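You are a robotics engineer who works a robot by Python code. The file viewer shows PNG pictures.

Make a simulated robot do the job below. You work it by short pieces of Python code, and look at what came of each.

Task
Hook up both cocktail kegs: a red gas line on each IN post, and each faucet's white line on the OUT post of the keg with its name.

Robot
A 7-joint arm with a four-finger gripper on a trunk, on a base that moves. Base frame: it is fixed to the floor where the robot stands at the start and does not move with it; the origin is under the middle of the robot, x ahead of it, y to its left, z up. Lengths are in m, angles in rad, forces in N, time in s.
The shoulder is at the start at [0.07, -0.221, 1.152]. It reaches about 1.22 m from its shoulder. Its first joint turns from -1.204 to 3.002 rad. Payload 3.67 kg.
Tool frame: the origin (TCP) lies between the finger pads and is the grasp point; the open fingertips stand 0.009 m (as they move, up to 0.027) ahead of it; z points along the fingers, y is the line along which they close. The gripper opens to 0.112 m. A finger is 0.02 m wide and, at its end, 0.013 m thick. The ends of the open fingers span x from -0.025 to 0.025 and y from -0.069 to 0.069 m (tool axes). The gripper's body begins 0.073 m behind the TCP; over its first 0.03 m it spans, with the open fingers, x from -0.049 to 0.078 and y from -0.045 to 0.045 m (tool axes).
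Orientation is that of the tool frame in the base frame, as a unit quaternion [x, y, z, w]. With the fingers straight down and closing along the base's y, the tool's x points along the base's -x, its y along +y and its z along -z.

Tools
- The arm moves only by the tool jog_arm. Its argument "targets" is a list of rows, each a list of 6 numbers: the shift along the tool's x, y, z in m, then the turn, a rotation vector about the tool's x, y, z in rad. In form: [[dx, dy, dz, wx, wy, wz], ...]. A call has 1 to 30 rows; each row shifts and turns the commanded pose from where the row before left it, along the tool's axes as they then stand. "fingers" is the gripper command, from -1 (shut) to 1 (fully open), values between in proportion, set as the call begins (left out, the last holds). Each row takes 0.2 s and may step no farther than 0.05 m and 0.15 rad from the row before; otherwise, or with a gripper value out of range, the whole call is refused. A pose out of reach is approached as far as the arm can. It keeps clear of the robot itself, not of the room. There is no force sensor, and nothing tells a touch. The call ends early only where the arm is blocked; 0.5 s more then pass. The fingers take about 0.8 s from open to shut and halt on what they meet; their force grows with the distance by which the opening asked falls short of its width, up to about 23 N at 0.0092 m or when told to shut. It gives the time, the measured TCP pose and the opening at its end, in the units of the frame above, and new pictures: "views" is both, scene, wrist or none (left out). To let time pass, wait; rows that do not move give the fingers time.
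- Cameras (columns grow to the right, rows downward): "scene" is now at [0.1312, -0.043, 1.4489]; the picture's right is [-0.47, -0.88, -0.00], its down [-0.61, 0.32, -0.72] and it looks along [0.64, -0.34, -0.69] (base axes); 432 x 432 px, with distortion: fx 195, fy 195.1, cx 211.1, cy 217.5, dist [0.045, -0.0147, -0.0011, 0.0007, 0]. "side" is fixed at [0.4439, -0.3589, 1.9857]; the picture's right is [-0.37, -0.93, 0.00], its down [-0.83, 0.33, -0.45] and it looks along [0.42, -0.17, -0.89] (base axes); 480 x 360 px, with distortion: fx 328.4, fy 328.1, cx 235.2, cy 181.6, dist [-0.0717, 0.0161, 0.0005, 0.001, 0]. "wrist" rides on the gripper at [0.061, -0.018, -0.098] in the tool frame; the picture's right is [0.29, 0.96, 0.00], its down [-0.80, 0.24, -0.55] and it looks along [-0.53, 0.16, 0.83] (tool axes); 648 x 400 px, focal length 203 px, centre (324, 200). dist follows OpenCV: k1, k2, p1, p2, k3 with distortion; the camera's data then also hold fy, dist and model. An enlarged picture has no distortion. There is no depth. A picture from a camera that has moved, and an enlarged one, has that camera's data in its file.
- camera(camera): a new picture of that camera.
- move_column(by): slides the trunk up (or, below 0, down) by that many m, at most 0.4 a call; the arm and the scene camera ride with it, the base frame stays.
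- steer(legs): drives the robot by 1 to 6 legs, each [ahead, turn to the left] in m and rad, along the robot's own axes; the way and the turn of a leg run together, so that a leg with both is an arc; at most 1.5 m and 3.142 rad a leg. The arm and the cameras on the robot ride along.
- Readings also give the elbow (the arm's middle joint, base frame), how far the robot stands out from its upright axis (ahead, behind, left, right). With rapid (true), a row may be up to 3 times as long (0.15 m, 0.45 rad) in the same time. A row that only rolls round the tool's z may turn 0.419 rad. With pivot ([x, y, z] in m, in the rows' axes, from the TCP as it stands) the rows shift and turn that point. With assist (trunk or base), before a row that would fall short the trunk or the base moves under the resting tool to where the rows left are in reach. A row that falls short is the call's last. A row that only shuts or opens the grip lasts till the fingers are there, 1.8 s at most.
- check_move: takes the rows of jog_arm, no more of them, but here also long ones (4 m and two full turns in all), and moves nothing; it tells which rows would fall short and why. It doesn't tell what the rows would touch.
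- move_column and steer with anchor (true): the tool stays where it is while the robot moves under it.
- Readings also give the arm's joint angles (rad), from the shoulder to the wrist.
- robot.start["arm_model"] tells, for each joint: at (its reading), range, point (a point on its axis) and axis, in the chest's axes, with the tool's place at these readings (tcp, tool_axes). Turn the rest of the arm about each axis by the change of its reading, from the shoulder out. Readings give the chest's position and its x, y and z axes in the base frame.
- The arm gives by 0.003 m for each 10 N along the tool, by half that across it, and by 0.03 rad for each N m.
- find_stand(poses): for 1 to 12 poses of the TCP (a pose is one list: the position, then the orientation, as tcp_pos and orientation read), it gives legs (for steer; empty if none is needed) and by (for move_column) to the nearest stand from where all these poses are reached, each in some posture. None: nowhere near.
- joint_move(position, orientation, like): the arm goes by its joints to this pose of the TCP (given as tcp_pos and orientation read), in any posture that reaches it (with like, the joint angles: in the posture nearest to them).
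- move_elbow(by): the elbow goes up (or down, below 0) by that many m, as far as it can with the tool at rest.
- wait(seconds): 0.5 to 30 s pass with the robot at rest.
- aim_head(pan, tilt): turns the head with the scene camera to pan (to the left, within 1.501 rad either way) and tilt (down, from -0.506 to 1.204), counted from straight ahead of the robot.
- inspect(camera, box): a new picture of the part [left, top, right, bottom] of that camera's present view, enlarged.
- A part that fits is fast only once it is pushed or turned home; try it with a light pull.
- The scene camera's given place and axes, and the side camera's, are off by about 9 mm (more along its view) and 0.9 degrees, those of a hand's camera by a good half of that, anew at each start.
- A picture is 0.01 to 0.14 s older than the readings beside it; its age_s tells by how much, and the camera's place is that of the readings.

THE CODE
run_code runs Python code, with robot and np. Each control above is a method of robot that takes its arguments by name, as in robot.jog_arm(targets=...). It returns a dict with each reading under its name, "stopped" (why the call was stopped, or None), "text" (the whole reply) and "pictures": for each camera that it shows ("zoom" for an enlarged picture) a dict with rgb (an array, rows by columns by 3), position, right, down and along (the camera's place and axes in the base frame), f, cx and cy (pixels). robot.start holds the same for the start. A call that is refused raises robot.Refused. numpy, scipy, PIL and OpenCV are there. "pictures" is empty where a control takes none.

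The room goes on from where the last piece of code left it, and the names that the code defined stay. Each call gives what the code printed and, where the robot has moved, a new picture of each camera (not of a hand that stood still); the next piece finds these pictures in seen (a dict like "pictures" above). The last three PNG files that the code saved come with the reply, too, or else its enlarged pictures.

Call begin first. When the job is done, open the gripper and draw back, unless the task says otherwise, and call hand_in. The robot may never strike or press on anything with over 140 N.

Request:
begin()

```text
The code runs in /workdir/runs/start0.
t: 0.0
tcp_pos: [0.6051, 0.0475, 1.0474]
orientation: [0.0, 1.0, 0.0, 0.0]
opening: 0.1117
joint angles: [2.648, -0.021, 0.56, 1.981, -0.353, -0.756, 0.773]
elbow: [0.3417, -0.1928, 1.595]
trunk travel left (down, up): [-0.6, 0.24]
robot x, y, heading: [0.0017, -0.0008, -0.005]
stands out: [0.676, 0.28, 0.3, 0.3]
chest position: [0.0008, -0.0003, 1.1526]
chest axes: [[1.0, 0.0, -0.0002], [0.0, 1.0, 0.0002], [0.0002, -0.0002, 1.0]]
head pan, tilt: [-0.485, 0.763]
at 0 s; pictures: scene, wrist, side
```

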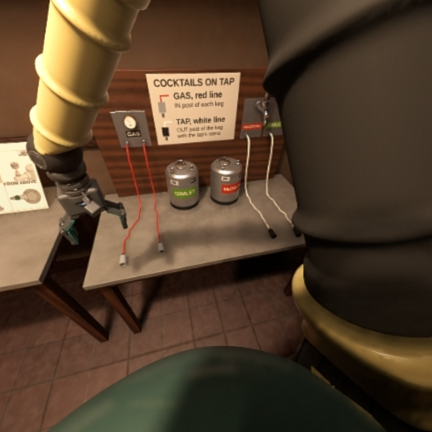

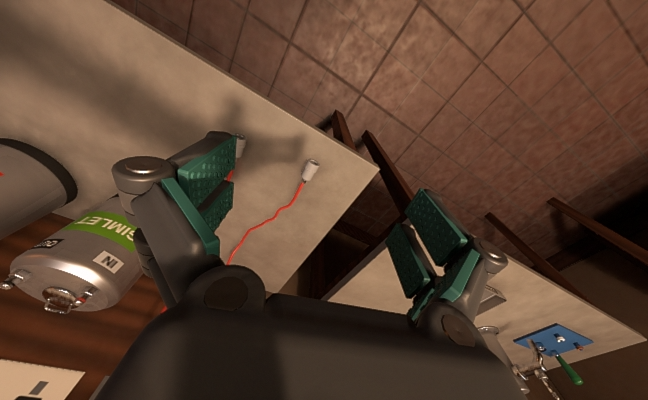

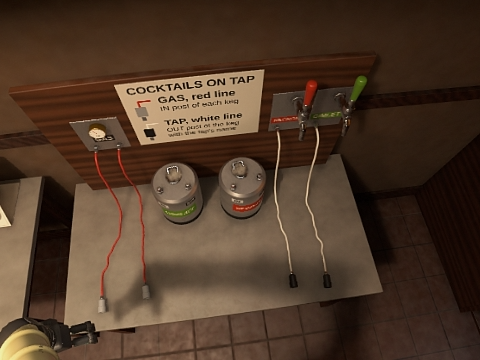

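```python
from PIL import Image
import cv2
print(robot.start.keys())
for k,v in robot.start.items():
    if k!='pictures': print(k, v)
def save(p,name):
    Image.fromarray(np.asarray(p['rgb']).astype(np.uint8)).save(name)
r=robot.inspect(camera='side',box=[140,145,280,235]); save(r['pictures']['zoom'],'a.png'); Zk=r['pictures']['zoom']
print({k:v for k,v in Zk.items() if k!='rgb'}, Zk['rgb'].shape)
r=robot.inspect(camera='side',box=[100,60,380,160]); save(r['pictures']['zoom'],'b.png')
r=robot.inspect(camera='scene',box=[155,145,255,220]); save(r['pictures']['zoom'],'c.png'); Zs=r['pictures']['zoom']
```

```text
dict_keys(['stopped', 'text', 't', 'tcp_pos', 'orientation', 'opening', 'joint angles', 'elbow', 'trunk travel left (down, up)', 'robot x, y, heading', 'stands out', 'chest position', 'chest axes', 'head pan, tilt', 'pictures', 'arm_model'])
stopped None
text t: 0.0
tcp_pos: [0.6051, 0.0475, 1.0474]
orientation: [0.0, 1.0, 0.0, 0.0]
opening: 0.1117
joint angles: [2.648, -0.021, 0.56, 1.981, -0.353, -0.756, 0.773]
elbow: [0.3417, -0.1928, 1.595]
trunk travel left (down, up): [-0.6, 0.24]
robot x, y, heading: [0.0017, -0.0008, -0.005]
stands out: [0.676, 0.28, 0.3, 0.3]
chest position: [0.0008, -0.0003, 1.1526]
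chest axes: [[1.0, 0.0, -0.0002], [0.0, 1.0, 0.0002], [0.0002, -0.0002, 1.0]]
head pan, tilt: [-0.485, 0.763]
t 0.0
tcp_pos [0.6051, 0.0475, 1.0474]
orientation [0.0, 1.0, 0.0, 0.0]
opening 0.1117
joint angles [2.648, -0.021, 0.56, 1.981, -0.353, -0.756, 0.773]
elbow [0.3417, -0.1928, 1.595]
trunk travel left (down, up) [-0.6, 0.24]
robot x, y, heading [0.0017, -0.0008, -0.005]
stands out [0.676, 0.28, 0.3, 0.3]
chest position [0.0008, -0.0003, 1.1526]
chest axes [[1.0, 0.0, -0.0002], [0.0, 1.0, 0.0002], [0.0002, -0.0002, 1.0]]
head pan, tilt [-0.485, 0.763]
arm_model {'at': [2.64854, -0.02077, 0.56043, 1.98112, -0.35186, -0.75538, 0.77301], 'range': [[-1.15192, 2.96706], [-0.40143, 2.56563], [-2.56563, 2.56563], [0.03491, 2.51327], [-2.86234, 2.86234], [-2.00713, 2.00713], [-3.00197, 3.00197]], 'point': [[0.0698, -0.136, 0.0001], [0.0698, -0.2213, 0.0001], [0.1436, -0.218, 0.1375], [0.3429, -0.191, 0.4431], [0.445, -0.109, 0.3549], [0.6052, 0.0473, 0.1173], [0.6052, 0.0473, 0.0623]], 'axis': [[0.0, -1.0, 0.0002], [0.881, -0.0001, -0.4732], [0.4731, 0.0208, 0.8808], [-0.4765, 0.8469, 0.2359], [0.4908, 0.4789, -0.7279], [0.6987, -0.7154, 0.0004], [0.0004, -0.0001, -1.0]], 'slides': [False, False, False, False, False, False, False], 'tcp': [0.6053, 0.0473, -0.1042], 'tool_axes': [[-1.0, -0.0006, -0.0004], [-0.0006, 1.0, -0.0001], [0.0004, -0.0001, -1.0]]}
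{'position': array([ 0.4439, -0.3589,  1.9857]), 'right': array([-0.3733, -0.9277,  0.    ]), 'down': array([-0.8273,  0.3329, -0.4526]), 'along': array([ 0.4199, -0.1689, -0.8917]), 'f': 1118.0, 'cx': 326.9, 'cy': 150.3, 'age_s': 0.11} (358, 480, 3)
at 0 s; pictures: a.png, b.png, c.png
```

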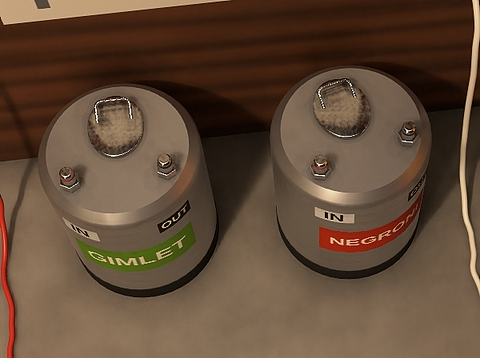

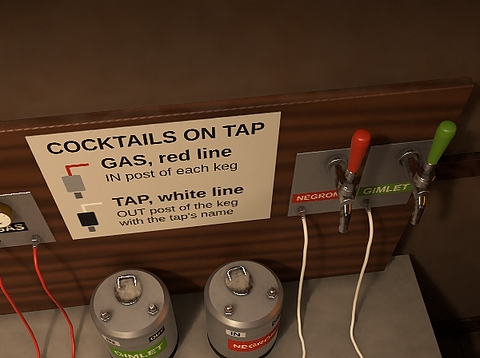

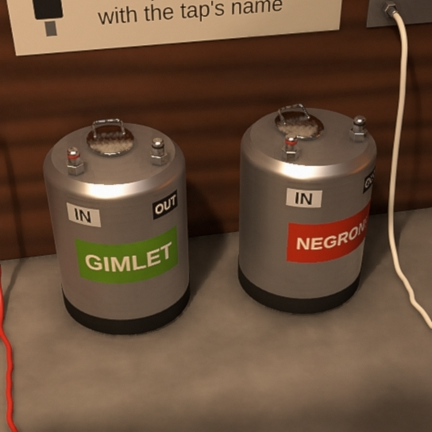

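```python
r=robot.inspect(camera='side',box=[85,270,165,330]); save(r['pictures']['zoom'],'a.png'); Zg=r['pictures']['zoom']
r=robot.inspect(camera='side',box=[270,250,350,310]); save(r['pictures']['zoom'],'b.png'); Zw=r['pictures']['zoom']
r=robot.inspect(camera='scene',box=[140,65,250,150]); save(r['pictures']['zoom'],'c.png')
```

```text
at 0 s; pictures: a.png, b.png, c.png
```

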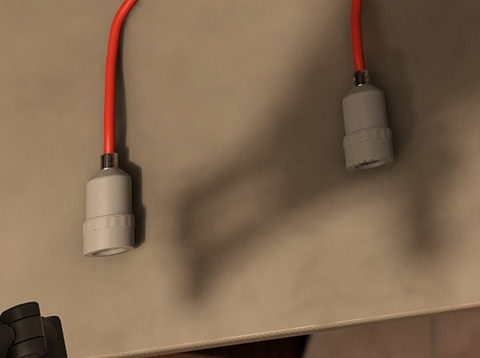

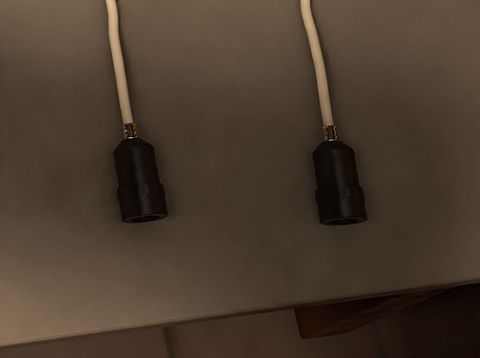

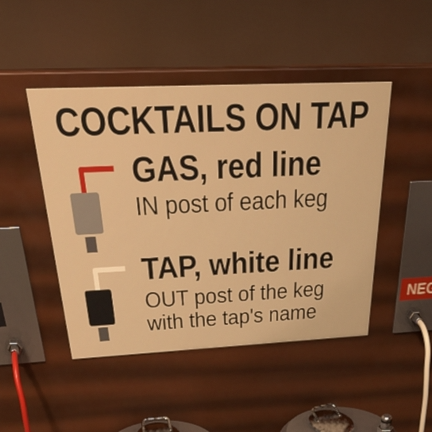

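```python
r=robot.inspect(camera='scene',box=[105,215,180,290]); save(r['pictures']['zoom'],'a.png'); Zg2=r['pictures']['zoom']
r=robot.inspect(camera='scene',box=[245,195,320,270]); save(r['pictures']['zoom'],'b.png'); Zw2=r['pictures']['zoom']
r=robot.inspect(camera='scene',box=[0,135,80,215]); save(r['pictures']['zoom'],'c.png')
```

```text
at 0 s; pictures: a.png, b.png, c.png
```

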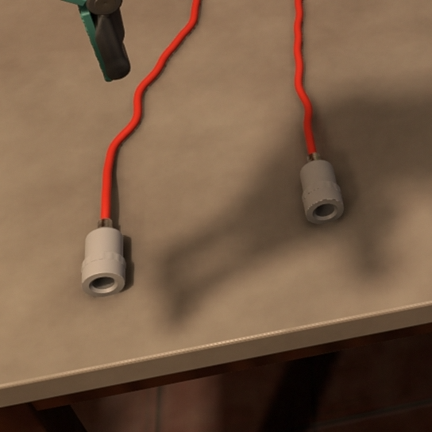

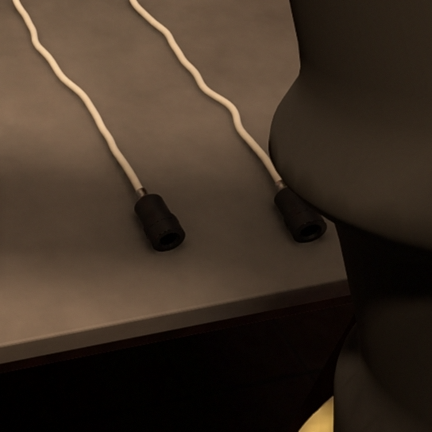

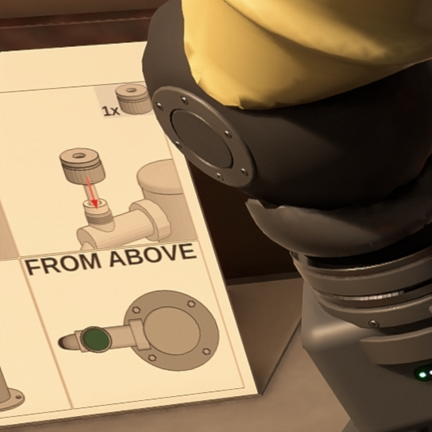

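```python
from scipy.spatial.transform import Rotation as Rot
np.set_printoptions(precision=4,suppress=True,linewidth=160)
def ray(p,uv):
    u,v=uv
    if 'dist' in p and p['dist'] is not None:
        K=np.array([[p['f'],0,p['cx']],[0,p.get('fy',p['f']),p['cy']],[0,0,1.]])
        x,y=cv2.undistortPoints(np.array([[[u,v]]],float),K,np.array(p['dist'],float))[0,0]
    else:
        x=(u-p['cx'])/p['f']; y=(v-p['cy'])/p['f']
    d=np.array(p['along'])+x*np.array(p['right'])+y*np.array(p['down'])
    return np.array(p['position'],float),d/np.linalg.norm(d)
def tri(*obs):
    A=np.zeros((3,3));b=np.zeros(3);rs=[]
    for p,uv in obs:
        o,d=ray(p,uv);M=np.eye(3)-np.outer(d,d);A+=M;b+=M@o;rs.append((o,M))
    X=np.linalg.solve(A,b)
    return X,np.array([np.linalg.norm(M@(X-o)) for o,M in rs])
def onz(p,uv,z):
    o,d=ray(p,uv);return o+d*(z-o[2])/d[2]
def proj(p,X):
    X=np.atleast_2d(X)-np.array(p['position'])
    c=np.stack([X@np.array(p['right']),X@np.array(p['down']),X@np.array(p['along'])],1)
    if 'dist' in p and p['dist'] is not None:
        K=np.array([[p['f'],0,p['cx']],[0,p.get('fy',p['f']),p['cy']],[0,0,1.]])
        return cv2.projectPoints(c,np.zeros(3),np.zeros(3),K,np.array(p['dist'],float))[0][:,0]
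    return np.stack([p['cx']+p['f']*c[:,0]/c[:,2],p['cy']+p['f']*c[:,1]/c[:,2]],1)
for n,a,b in [('G in',(66,172),(73,152)),('G out',(165,159),(157,142)),('N in',(320,161),(291,141)),('N out',(410,126),(360,119))]:
    print(n,*tri((Zk,a),(Zs,b)))
print('g1 mouth',*tri((Zg,(108,251)),(Zg2,(103,283))))
print('g1 barb',*tri((Zg,(109,155)),(Zg2,(106,220))))
print('g2 mouth',*tri((Zg,(370,165)),(Zg2,(324,210))))
print('g2 barb',*tri((Zg,(361,72)),(Zg2,(312,154))))
print('w1 mouth',*tri((Zw,(145,218)),(Zw2,(169,240))))
print('w1 barb',*tri((Zw,(129,125)),(Zw2,(140,190))))
print('w2 mouth',*tri((Zw,(344,221)),(Zw2,(311,231))))
print('w2 barb',*tri((Zw,(329,127)),(Zw2,(279,183))))
S0=robot.start['pictures']
print({k:v for k,v in S0['side'].items() if k!='rgb'})
print({k:v for k,v in S0['wrist'].items() if k!='rgb'})
print('table corner',*tri((S0['side'],(63,334)),(S0['scene'],(83,287))))
for uv in [(63,334),(383,291),(340,154),(76,184)]: print(onz(S0['side'],uv,0.75))
print('neg tap handle',*tri((S0['side'],(312,85)),(S0['scene'],(268,80))))
```

```text
G in [ 1.0178 -0.2908  0.939 ] [0.0059 0.0059]
G out [ 0.9954 -0.3904  0.9372] [0.0069 0.0069]
N in [ 0.9365 -0.543   0.9284] [0.0059 0.0059]
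N out [ 0.9385 -0.6467  0.9317] [0.0067 0.0067]
g1 mouth [0.7281 0.0655 0.7114] [0.0079 0.0079]
g1 barb [0.786  0.053  0.7122] [0.0078 0.0078]
g2 mouth [ 0.7184 -0.1029  0.7069] [0.0085 0.0085]
g2 barb [ 0.7784 -0.1121  0.7071] [0.009 0.009]
w1 mouth [ 0.5555 -0.6391  0.6862] [0.0087 0.0087]
w1 barb [ 0.6138 -0.6553  0.688 ] [0.0093 0.0093]
w2 mouth [ 0.5054 -0.7612  0.6836] [0.0089 0.0089]
w2 barb [ 0.5636 -0.7818  0.6817] [0.0097 0.0097]
{'position': array([ 0.4439, -0.3589,  1.9857]), 'right': array([-0.3733, -0.9277,  0.    ]), 'down': array([-0.8273,  0.3329, -0.4526]), 'along': array([ 0.4199, -0.1689, -0.8917]), 'f': 328.4, 'cx': 235.2, 'cy': 181.6, 'fy': 328.1, 'dist': array([-0.0717,  0.0161,  0.0005,  0.001 ,  0.    ]), 'model': 'radial', 'age_s': 0.11}
{'position': array([0.5447, 0.0287, 1.1448]), 'right': array([-0.2903,  0.9569,  0.0002]), 'down': array([0.7978, 0.2419, 0.5523]), 'along': array([ 0.5284,  0.1604, -0.8337]), 'f': 203.0, 'cx': 324.0, 'cy': 200.0, 'age_s': 0.087}
table corner [0.7075 0.2254 0.6953] [0.0077 0.0077]
[0.6948 0.1926 0.75  ]
[ 0.405 -0.928  0.75 ]
[ 0.9798 -1.076   0.75  ]
[1.2697 0.0436 0.75  ]
neg tap handle [ 0.9988 -0.8147  1.2666] [0.009 0.009]
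at 0 s; pictures: none, as the robot has not moved
```

```python
ST={'r':robot.start}
def upd(r):
    if 'tcp_pos' in r: ST['r']=r
    if r.get('stopped'): print('STOPPED:',r['stopped'])
    return r
def cur():
    r=ST['r']; return np.array(r['tcp_pos'],float),Rot.from_quat(r['orientation'])
CMD={'p':np.array(robot.start['tcp_pos']),'R':Rot.from_quat(robot.start['orientation'])}
def ori(yaw,pitch,roll=0):
    # pitch 0: fingers down, camera on robot's side; pitch 90: fingers ahead, camera below. degrees
    return Rot.from_euler('z',yaw,degrees=True)*Rot.from_euler('y',-pitch,degrees=True)*Rot.from_quat([0,1,0,0])*Rot.from_euler('z',roll,degrees=True)
def rows_to(p0,R0,p1,R1,step=0.035,astep=0.11):
    dp=np.array(p1)-p0; rv=(R0.inv()*R1).as_rotvec()
    n=int(max(1,np.ceil(np.linalg.norm(dp)/step),np.ceil(np.linalg.norm(rv)/astep)))
    rows=[];R=R0
    for i in range(n):
        rows.append([*map(float,R.inv().apply(dp/n)),*map(float,rv/n)]); R=R*Rot.from_rotvec(rv/n)
    return rows
def go(p,R=None,step=0.035,astep=0.11,fingers=None,show=True,frm='meas'):
    p0,R0=cur() if frm=='meas' else (CMD['p'],CMD['R'])
    if R is None: R=CMD['R']
    rows=rows_to(p0,R0,np.array(p,float),R,step,astep)
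    for i in range(0,len(rows),30):
        kw={} if fingers is None else {'fingers':fingers}
        r=upd(robot.jog_arm(targets=rows[i:i+30],**kw))
        if r['stopped']: break
    CMD['p']=np.array(p,float);CMD['R']=R
    pc,Rc=cur()
    if show: print('at',pc,'err',(pc-p)*1000,'aerr',(Rc*R.inv()).as_rotvec(degrees=True),'open',r['opening'],'q',np.array(r['joint angles']))
    return r
def chk(p,R):
    p0,R0=cur()
    rows=rows_to(p0,R0,np.array(p,float),R,0.1,0.2)
    print(robot.check_move(targets=rows)['text'])
def shot(box=None,name=None,cam='wrist'):
    r=robot.camera(camera=cam) if box is None else robot.inspect(camera=cam,box=[int(round(b)) for b in box])
    p=dict(list(r['pictures'].values())[0]); p['tcp'],p['R']=cur(); p['cam']=cam
    if name: save(p,name)
    return p
print(ori(-12,0).as_matrix(), ori(-12,90).as_matrix())
r=go([0.74,0.06,0.88],ori(-12,0))
print(r['text'])
W1=shot(name='a.png')
print({k:v for k,v in W1.items() if k!='rgb'})
```

```text
[[-0.9781  0.2079  0.    ]
 [ 0.2079  0.9781  0.    ]
 [ 0.      0.     -1.    ]] [[-0.      0.2079  0.9781]
 [ 0.      0.9781 -0.2079]
 [-1.      0.     -0.    ]]
at [0.7397 0.0589 0.8781] err [-0.3 -1.1 -1.9] aerr [-0.078   0.3537  0.0659] open 0.1117 q [ 2.285 -0.162  0.398  1.663 -0.319 -0.658  0.848]
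t: 1.9
tcp_pos: [0.7397, 0.0589, 0.8781]
orientation: [0.104, 0.995, -0.001, -0.003]
opening: 0.1117
joint angles: [2.285, -0.162, 0.398, 1.663, -0.319, -0.658, 0.848]
elbow: [0.4783, -0.1225, 1.4609]
joints allow a turn about the tool's z of: [0.873, -4.363]
trunk travel left (down, up): [-0.6, 0.24]
robot x, y, heading: [0.0017, -0.0008, -0.005]
stands out: [0.811, 0.28, 0.3, 0.3]
chest position: [0.0004, -0.001, 1.1508]
chest axes: [[1.0, 0.0, 0.0], [0.0, 1.0, 0.0001], [0.0, -0.0001, 1.0]]
head pan, tilt: [-0.485, 0.763]
{'position': array([0.6761, 0.0541, 0.9776]), 'right': array([-0.0839,  0.9965,  0.0013]), 'down': array([0.8331, 0.0695, 0.5487]), 'along': array([ 0.5467,  0.0472, -0.836 ]), 'f': 203.0, 'cx': 324.0, 'cy': 200.0, 'age_s': 0.09, 'tcp': array([0.7397, 0.0589, 0.8781]), 'R': Rotation.from_matrix(array([[-0.9784,  0.2068, -0.0062],
                            [ 0.2068,  0.9784, -0.0014],
                            [ 0.0058, -0.0026, -1.    ]])), 'cam': 'wrist'}
at 2 s; pictures: scene, wrist, side, a.png
```

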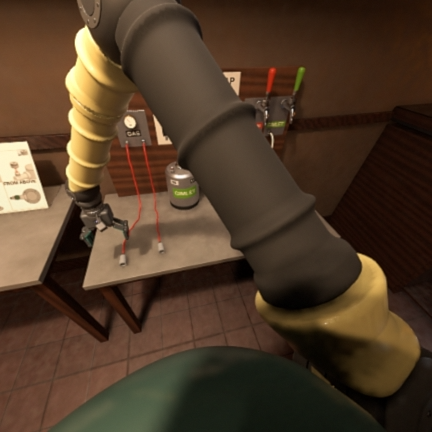

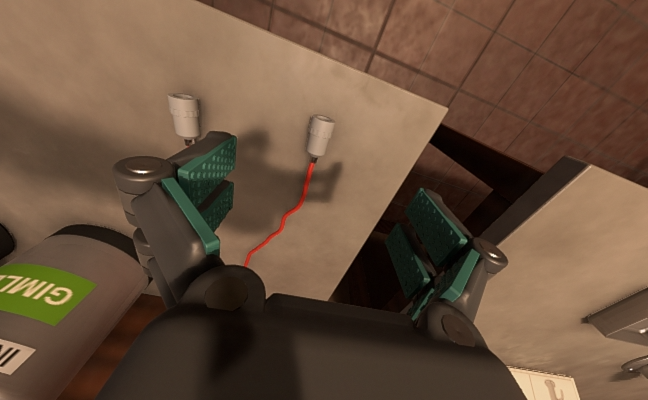

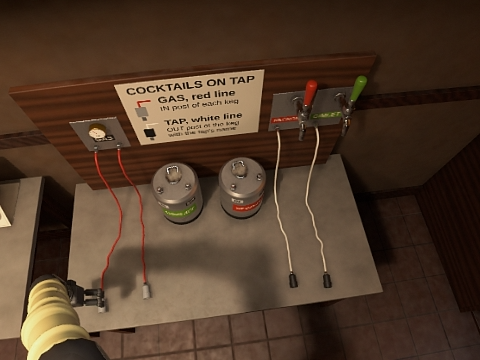

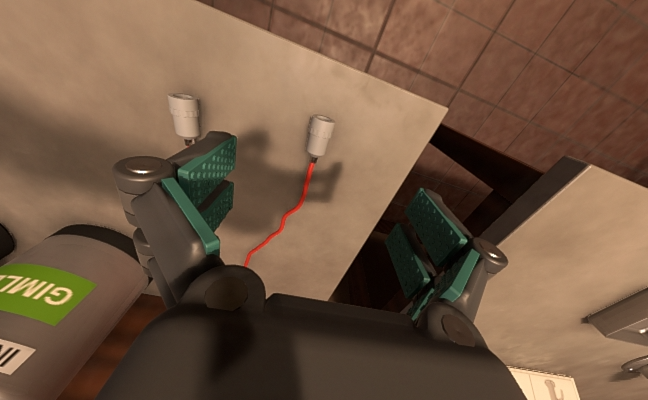

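```python
go([0.74,-0.1,1.05],ori(-12,20))
for p in [[1.02,-0.29,0.96],[0.94,-0.65,0.96]]:
    chk(p,ori(-14,90))
go([0.86,-0.3,1.05],ori(-14,60))
```

```text
at [ 0.737  -0.099   1.0549] err [-3.   1.   4.9] aerr [-0.1141 -0.371  -0.1337] open 0.1117 q [ 2.683 -0.073  0.225  1.963 -0.456 -0.429  0.827]
every row is in reach
every row is in reach
at [ 0.8641 -0.3027  1.0428] err [ 4.1 -2.7 -7.2] aerr [-0.0758  0.1615  0.1445] open 0.1117 q [ 2.484 -0.188 -0.213  1.984  0.028  0.49   0.304]
at 8 s; pictures: scene, wrist, side
```

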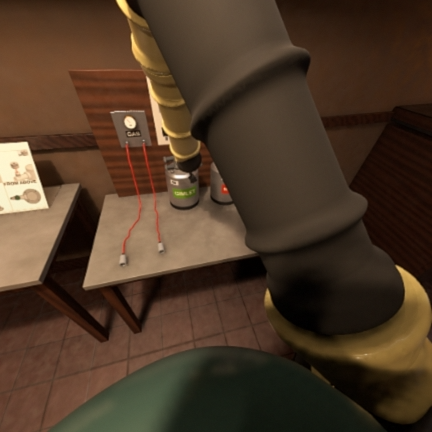

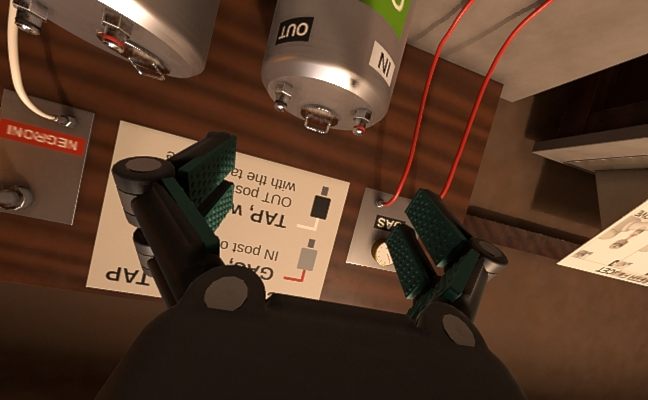

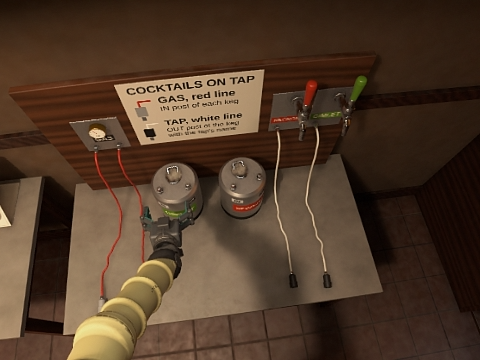

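```python
for i in range(2):
    r=upd(robot.wait(seconds=0.5)); print(r['tcp_pos'],r['orientation'],r['chest position'])
r=upd(robot.jog_arm(targets=[[0,0,0,0,0,0]]*2)); print(r['tcp_pos'],r['orientation'])
r=robot.camera(camera='wrist'); print(r.keys()); print(r['text'])
print(ori(-14,60).as_quat())
```

```text
[0.8641, -0.3028, 1.043] [0.103, 0.86, -0.06, 0.496] [-0.0002, 0.0, 1.1517]
[0.8641, -0.3027, 1.043] [0.103, 0.86, -0.061, 0.496] [-0.0002, 0.0, 1.1517]
[0.8635, -0.3028, 1.0455] [0.103, 0.86, -0.061, 0.496]
dict_keys(['stopped', 'text', 'taken', 'pictures'])
taken
[ 0.1055  0.8596 -0.0609  0.4963]
at 10 s; pictures: scene, wrist, side
```

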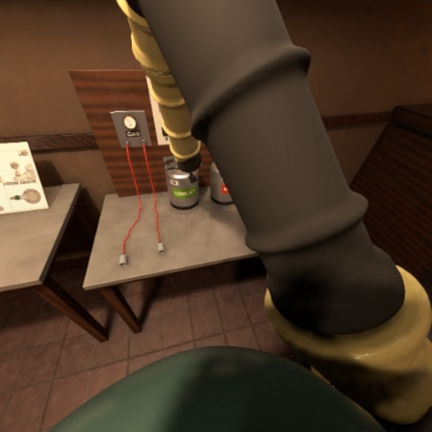

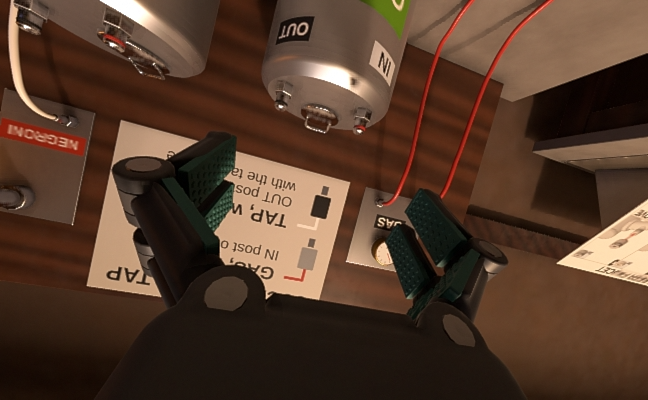

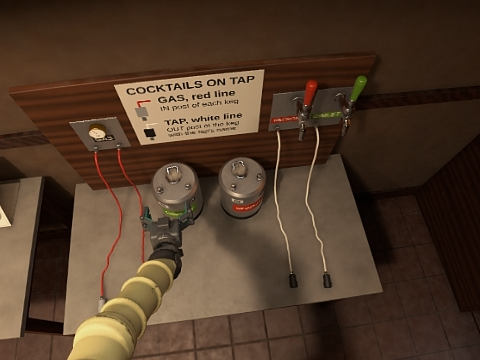

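```python
for i in range(4):
    r=upd(robot.jog_arm(targets=[[0,0,0,0,0,0]]*3)); print(r['t'],r['tcp_pos'],r['orientation'])
p=shot(); print({k:v for k,v in p.items() if k!='rgb'})
```

```text
10.5 [0.8637, -0.3028, 1.0453] [0.103, 0.86, -0.061, 0.496]
11.2 [0.8637, -0.3027, 1.0453] [0.103, 0.86, -0.061, 0.496]
11.9 [0.8637, -0.3028, 1.0453] [0.103, 0.86, -0.061, 0.496]
12.6 [0.8637, -0.3028, 1.0453] [0.103, 0.86, -0.061, 0.496]
{'position': array([ 0.7481, -0.2928,  1.0403]), 'right': array([ 0.0857,  0.9646, -0.2494]), 'down': array([-0.0225,  0.2521,  0.9674]), 'along': array([ 0.996 , -0.0772,  0.0433]), 'f': 203.0, 'cx': 324.0, 'cy': 200.0, 'age_s': 0.086, 'tcp': array([ 0.8637, -0.3028,  1.0453]), 'R': Rotation.from_matrix(array([[-0.4867,  0.2377,  0.8406],
                            [ 0.1167,  0.9713, -0.2071],
                            [-0.8657, -0.0027, -0.5005]])), 'cam': 'wrist'}
at 13 s; pictures: scene, wrist, side
```

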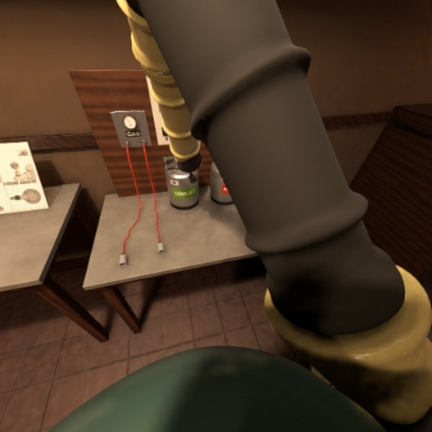

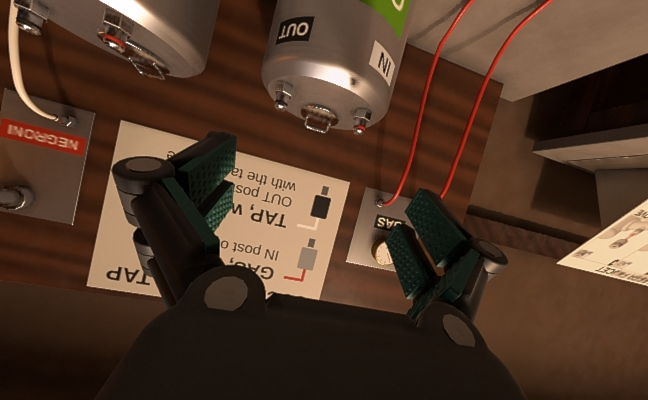

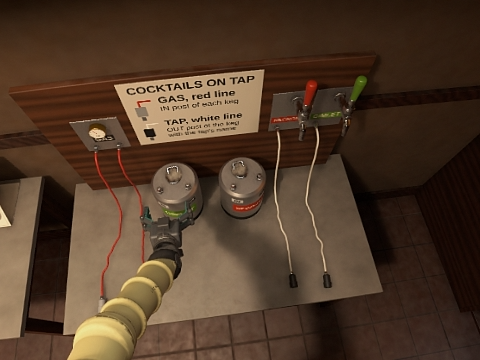

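```python
CMD['p'],CMD['R']=cur()
Z6=[0.0]*6
def go(p,R=None,step=0.035,astep=0.11,fingers=None,show=True,settle=3):
    p0,R0=CMD['p'],CMD['R']
    if R is None: R=CMD['R']
    p=np.array(p,float)
    rows=rows_to(p0,R0,p,R,step,astep)+[Z6]*settle
    for i in range(0,len(rows),30):
        kw={} if fingers is None else {'fingers':fingers}
        r=upd(robot.jog_arm(targets=rows[i:i+30],**kw))
        if r['stopped']:
            print(r['text']); CMD['p'],CMD['R']=cur(); raise RuntimeError('stopped')
    CMD['p']=p;CMD['R']=R
    pc,Rc=cur()
    if show: print('at',pc,'err',(pc-p)*1000,'aerr',(Rc*R.inv()).as_rotvec(degrees=True).round(2),'open',r['opening'],'q',np.array(r['joint angles']))
    return r
# nominal hand-eye
def camR(p): 
    M=np.stack([p['right'],p['down'],p['along']],1); return Rot.from_matrix(M)
Rtc0=Rot.from_quat([(q['R'].inv()*camR(q)).as_quat(canonical=True) for q in (W1,p)]).mean()
ttc0=np.mean([q['R'].inv().apply(q['position']-q['tcp']) for q in (W1,p)],0)
print(Rtc0.as_matrix(),ttc0)
def zoom_at(X,half,name=None,cam='wrist',full=None):
    if full is None: full=shot(cam=cam)
    uv=proj(full,X)[0]; H,Wd=full['rgb'].shape[:2]
    hx=half; hy=half*H/Wd
    u=np.clip(uv[0],hx,Wd-hx); v=np.clip(uv[1],hy,H-hy)
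    return shot([u-hx,v-hy,u+hx,v+hy],name,cam)
print('sign corners',[tri((p,a),(S0['side'],b)) for a,b in [((349,182),(141,145)),((120,121),(258,131)),((87,287),(264,69))]])
CAL=[]
def calview():
    f=shot(); d={'full':f}
    d['sign']=zoom_at([1.2,-0.4,1.08],162,full=f)
    d['G']=zoom_at([1.01,-0.34,0.91],81,full=f)
    d['N']=zoom_at([0.94,-0.59,0.91],81,full=f)
    CAL.append(d); return d
d=calview(); save(d['sign'],'a.png'); save(d['G'],'b.png'); print({k:v for k,v in d['G'].items() if k!='rgb'})
```

```text
[[ 0.2875 -0.7974 -0.5306]
 [ 0.9578  0.2378  0.1615]
 [-0.0026 -0.5546  0.8321]] [ 0.0618 -0.0179 -0.0979]
sign corners [(array([ 1.1644, -0.286 ,  1.01  ]), array([0.0011, 0.0011])), (array([ 1.0666, -0.6952,  1.0104]), array([0.0036, 0.0036])), (array([ 1.0664, -0.6928,  1.3106]), array([0.0043, 0.0043]))]
{'position': array([ 0.7481, -0.2928,  1.0403]), 'right': array([ 0.0857,  0.9646, -0.2494]), 'down': array([-0.0225,  0.2521,  0.9674]), 'along': array([ 0.996 , -0.0772,  0.0433]), 'f': 812.0, 'cx': 296.0, 'cy': 652.0, 'age_s': 0.086, 'tcp': array([ 0.8637, -0.3028,  1.0453]), 'R': Rotation.from_matrix(array([[-0.4867,  0.2377,  0.8406],
                            [ 0.1167,  0.9713, -0.2071],
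                            [-0.8657, -0.0027, -0.5005]])), 'cam': 'wrist'}
at 13 s; pictures: a.png, b.png
```

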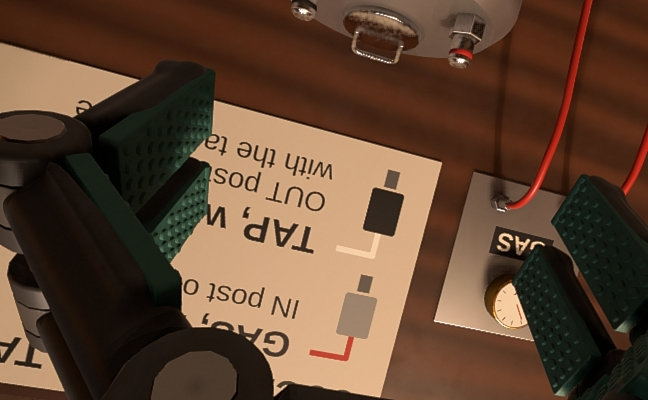

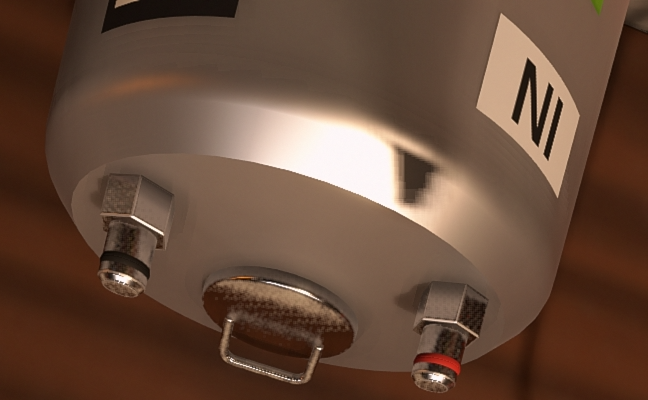

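```python
def calview():
    f=shot(); d={'full':f}
    d['sign']=zoom_at([1.115,-0.49,1.16],162,full=f)
    d['G']=zoom_at([1.0,-0.34,0.94],81,full=f)
    d['N']=zoom_at([0.93,-0.59,0.94],81,full=f)
    CAL.append(d); return d
for pos,o in [([0.85,-0.42,1.12],(-14,75,0)),([0.84,-0.42,1.10],(-14,85,70)),([0.84,-0.42,1.10],(-14,90,130)),([0.84,-0.42,1.10],(-14,85,30)),([0.84,-0.42,1.10],(-14,85,-70))]:
    if o[2]==30:
        go(pos,ori(*o),show=False); continue
    go(pos,ori(*o)); calview()
im=np.vstack([np.hstack([CAL[i]['full']['rgb'],CAL[i]['sign']['rgb']]) for i in range(1,5)])
Image.fromarray(im).save('a.png')
```

```text
at [ 0.8506 -0.4181  1.122 ] err [0.6 1.9 2. ] aerr [ 0.31  0.28 -0.13] open 0.1117 q [ 2.546 -0.031 -0.328  2.03  -0.098  0.768  0.269]
at [ 0.8382 -0.4175  1.1013] err [-1.8  2.5  1.3] aerr [ 0.32 -0.23  0.06] open 0.1117 q [2.538 0.483 0.016 2.072 0.005 1.068 0.822]
at [ 0.8386 -0.4174  1.1009] err [-1.4  2.6  0.9] aerr [ 0.84 -0.08  0.01] open 0.1117 q [ 2.402  0.885  0.365  2.07  -0.08   1.15   1.424]
at [ 0.8391 -0.4186  1.0999] err [-0.9  1.4 -0.1] aerr [0.25 0.06 0.12] open 0.1117 q [ 2.389 -0.188 -0.452  2.072 -0.026  1.072 -0.771]
at 28 s; pictures: scene, wrist, side, a.png
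```

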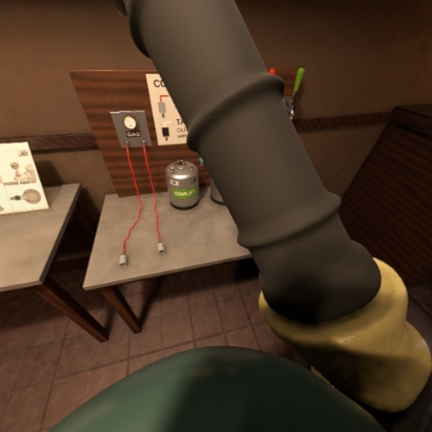

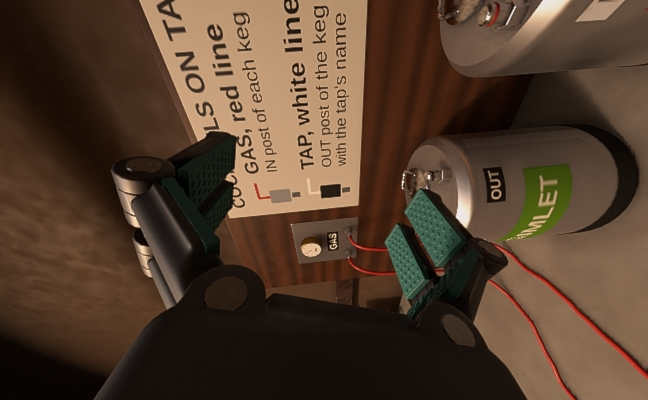

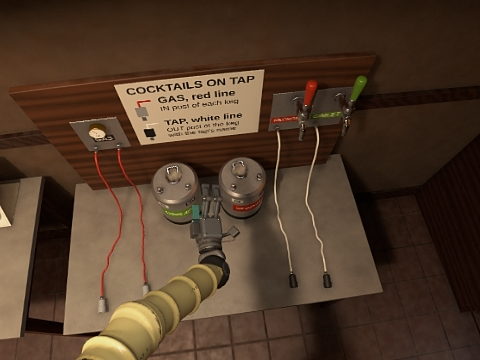

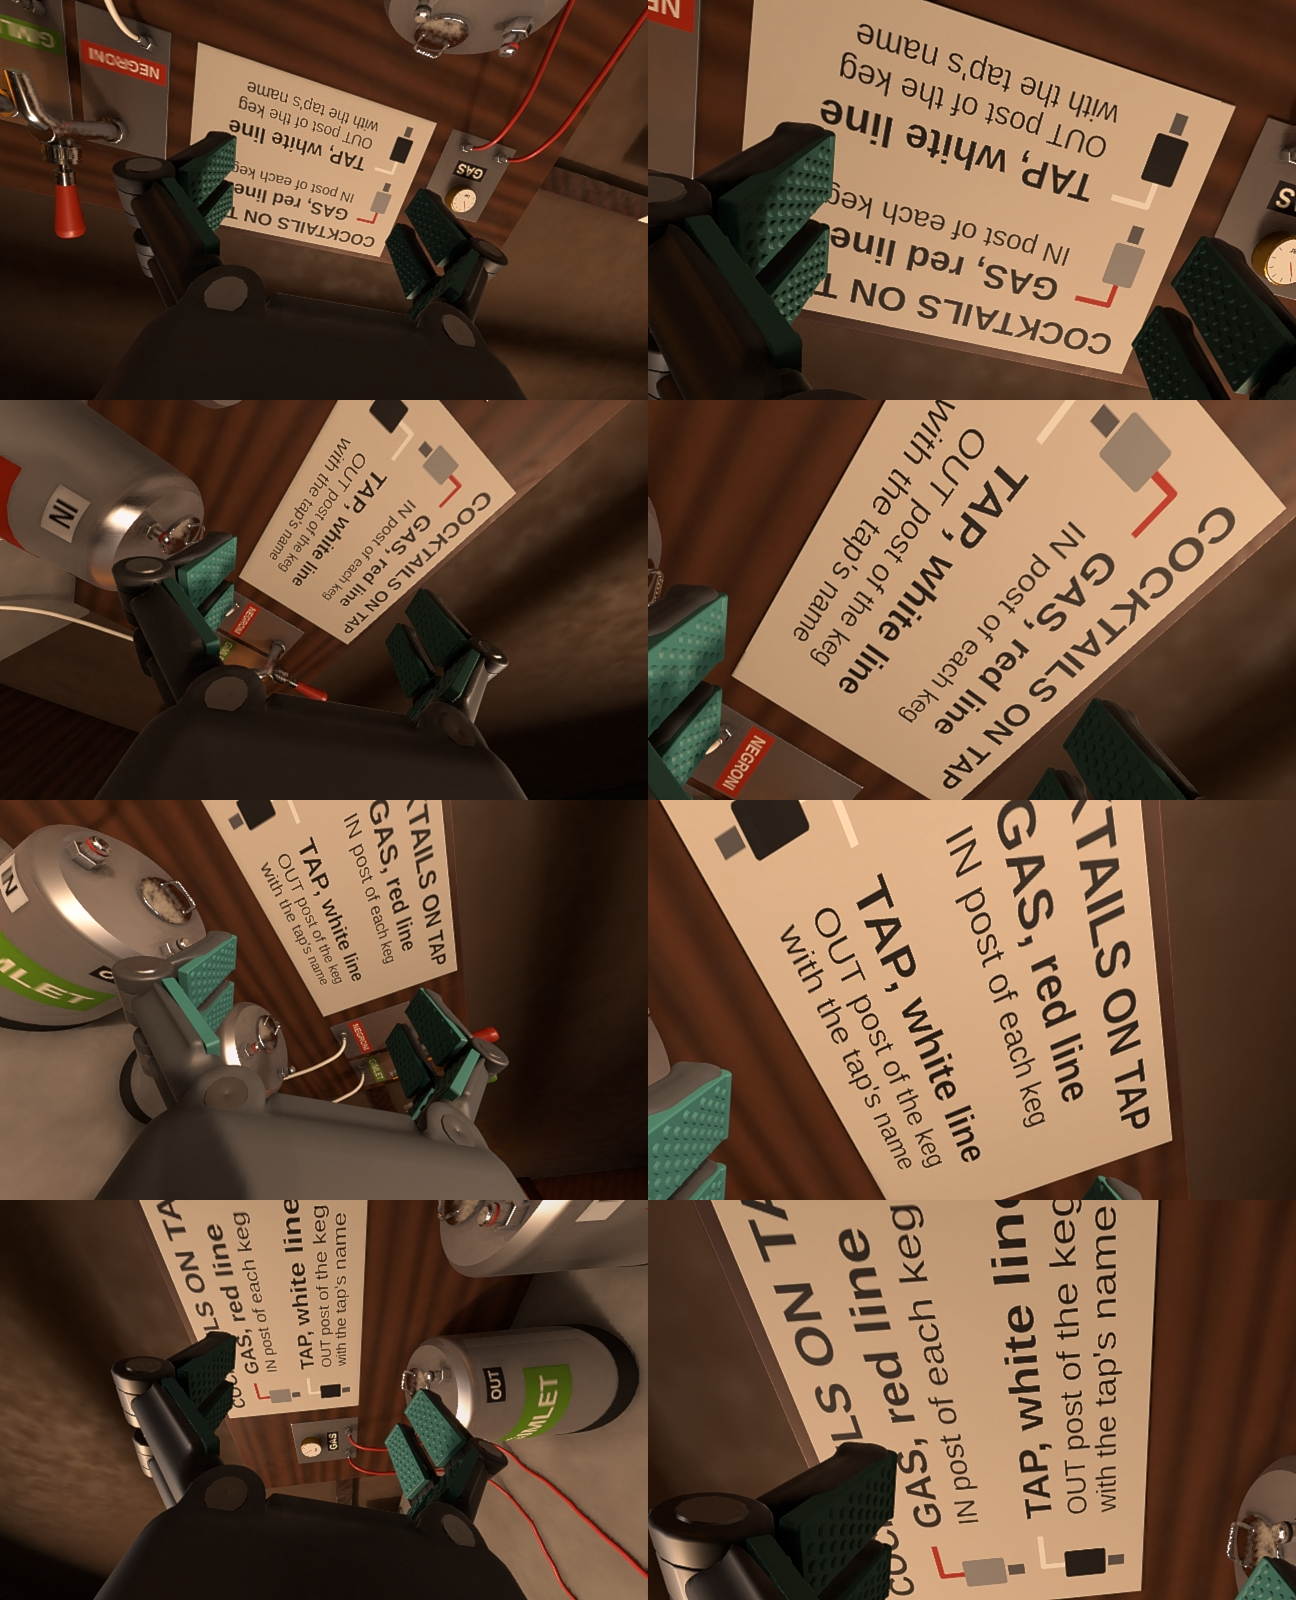

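```python
for pos,o in [([0.80,-0.42,1.10],(-14,60,0)),([0.80,-0.58,1.06],(5,60,0)),([0.83,-0.60,0.99],(-14,80,0)),([0.86,-0.45,1.02],(-14,90,0)),([0.90,-0.32,0.99],(-14,80,0)),([0.88,-0.2,1.10],(-40,65,0))]:
    go(pos,ori(*o)); calview()
im=np.vstack([np.hstack([CAL[i]['full']['rgb'],CAL[i]['G']['rgb'],CAL[i]['N']['rgb']]) for i in range(5,11)])
Image.fromarray(im).resize((1296,1600)).save('a.png')
```

```text
at [ 0.8    -0.4167  1.0984] err [ 0.   3.3 -1.6] aerr [ 0.18 -0.13 -0.35] open 0.1117 q [ 2.697  0.244 -0.159  2.091  0.15   0.489 -0.258]
at [ 0.7971 -0.5762  1.0603] err [-2.9  3.8  0.3] aerr [ 0.59  0.07 -0.29] open 0.1117 q [ 2.801  0.887 -0.164  1.876 -0.487  0.143 -0.452]
at [ 0.8303 -0.5971  0.9902] err [0.3 2.9 0.2] aerr [ 0.38 -0.07 -0.22] open 0.1117 q [ 2.464  0.873 -0.033  1.887 -0.309  0.857 -0.485]
at [ 0.8583 -0.4463  1.0192] err [-1.7  3.7 -0.8] aerr [ 0.15 -0.1  -0.46] open 0.1117 q [ 2.313  0.698  0.173  1.976 -0.164  1.206 -0.532]
at [ 0.8964 -0.3146  0.99  ] err [-3.6  5.4  0. ] aerr [ 0.31 -0.06 -0.14] open 0.1117 q [ 2.227  0.492  0.326  1.936  0.157  1.136 -0.604]
at [ 0.8801 -0.196   1.1005] err [0.1 4.  0.5] aerr [ 0.33 -0.33 -0.1 ] open 0.1117 q [ 2.351  0.255  0.569  1.813  1.115  1.269 -0.908]
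at 42 s; pictures: scene, wrist, side, a.png
```

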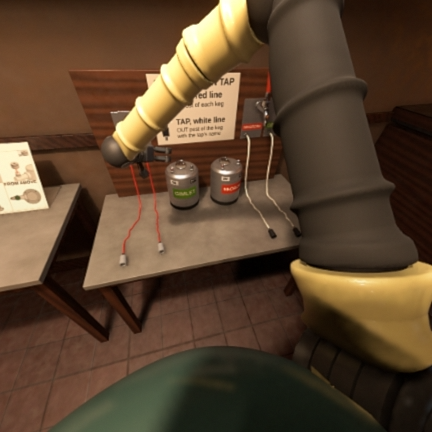

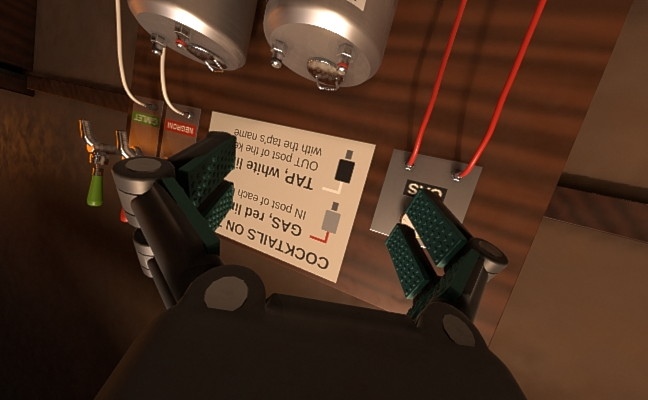

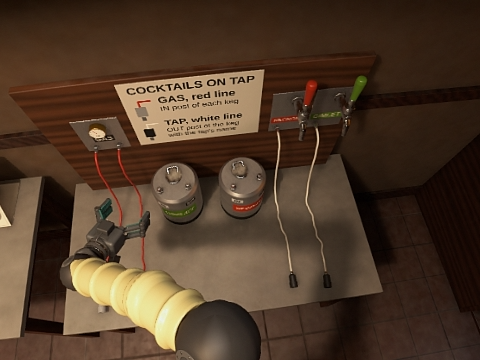

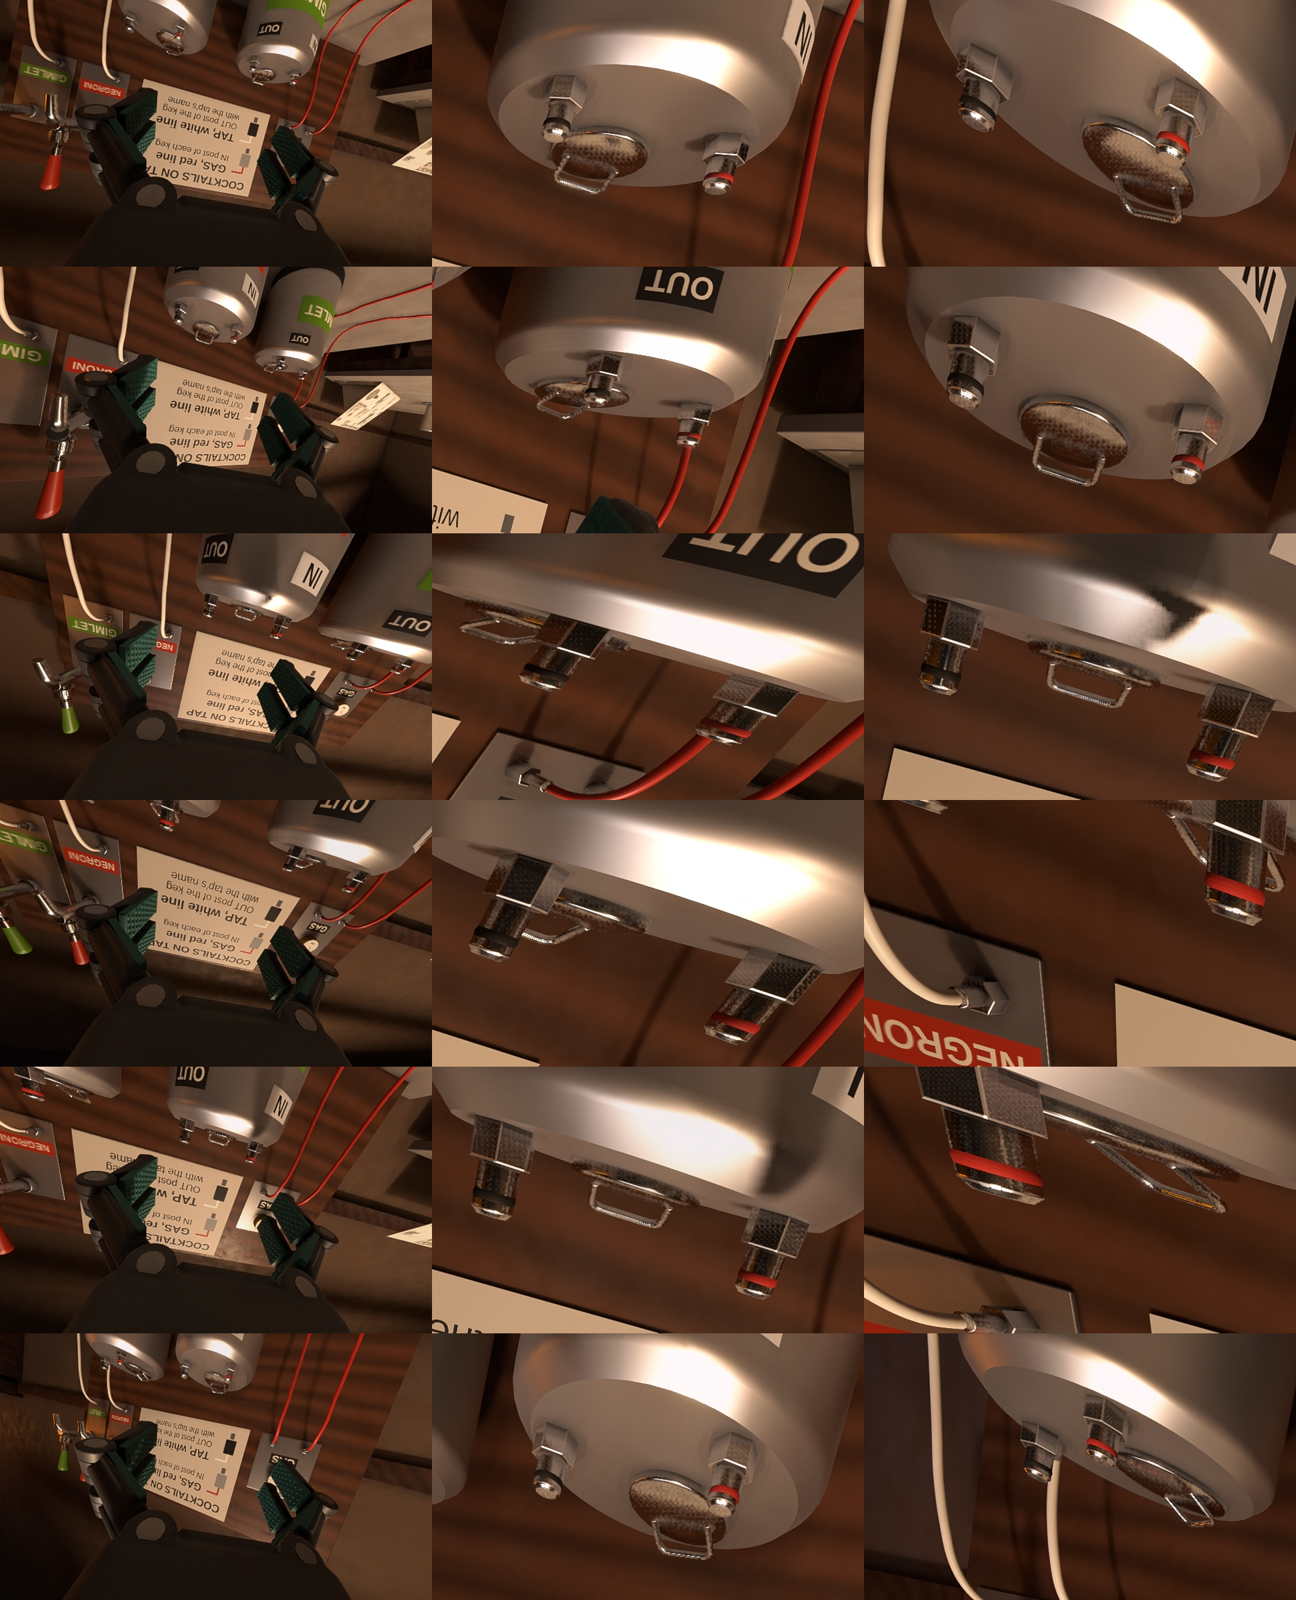

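```python
from scipy.optimize import least_squares
O=np.array([1.1644,-0.286,1.31]); ex=np.array([1.0665-1.1644,-0.694+0.286,0]); ex/=np.linalg.norm(ex); ey=np.array([0,0,-1.])
sc=0.0006; mg=40
Wr,Hr=int(0.42/sc)+2*mg,int(0.30/sc)+2*mg
gx,gy=np.meshgrid(np.arange(Wr),np.arange(Hr))
def plane(u,v): return O+np.multiply.outer((np.asarray(u)-mg)*sc,ex)+np.multiply.outer((np.asarray(v)-mg)*sc,ey)
def rect(p):
    uv=proj(p,plane(gx.ravel(),gy.ravel())).reshape(Hr,Wr,2).astype(np.float32)
    g=cv2.cvtColor(np.asarray(p['rgb']).astype(np.uint8),cv2.COLOR_RGB2GRAY)
    return cv2.remap(g,uv[...,0],uv[...,1],cv2.INTER_CUBIC)
SideSign=shot([105,60,275,150],cam='side')
views=[d['sign'] for d in CAL]
RI=[rect(v) for v in views]; ref=rect(SideSign)
Image.fromarray(np.vstack([np.hstack((RI+[ref])[i*4:i*4+4]) for i in range(3)])).resize((1560,870)).save('a.png')
```

```text
at 42 s; pictures: a.png
```

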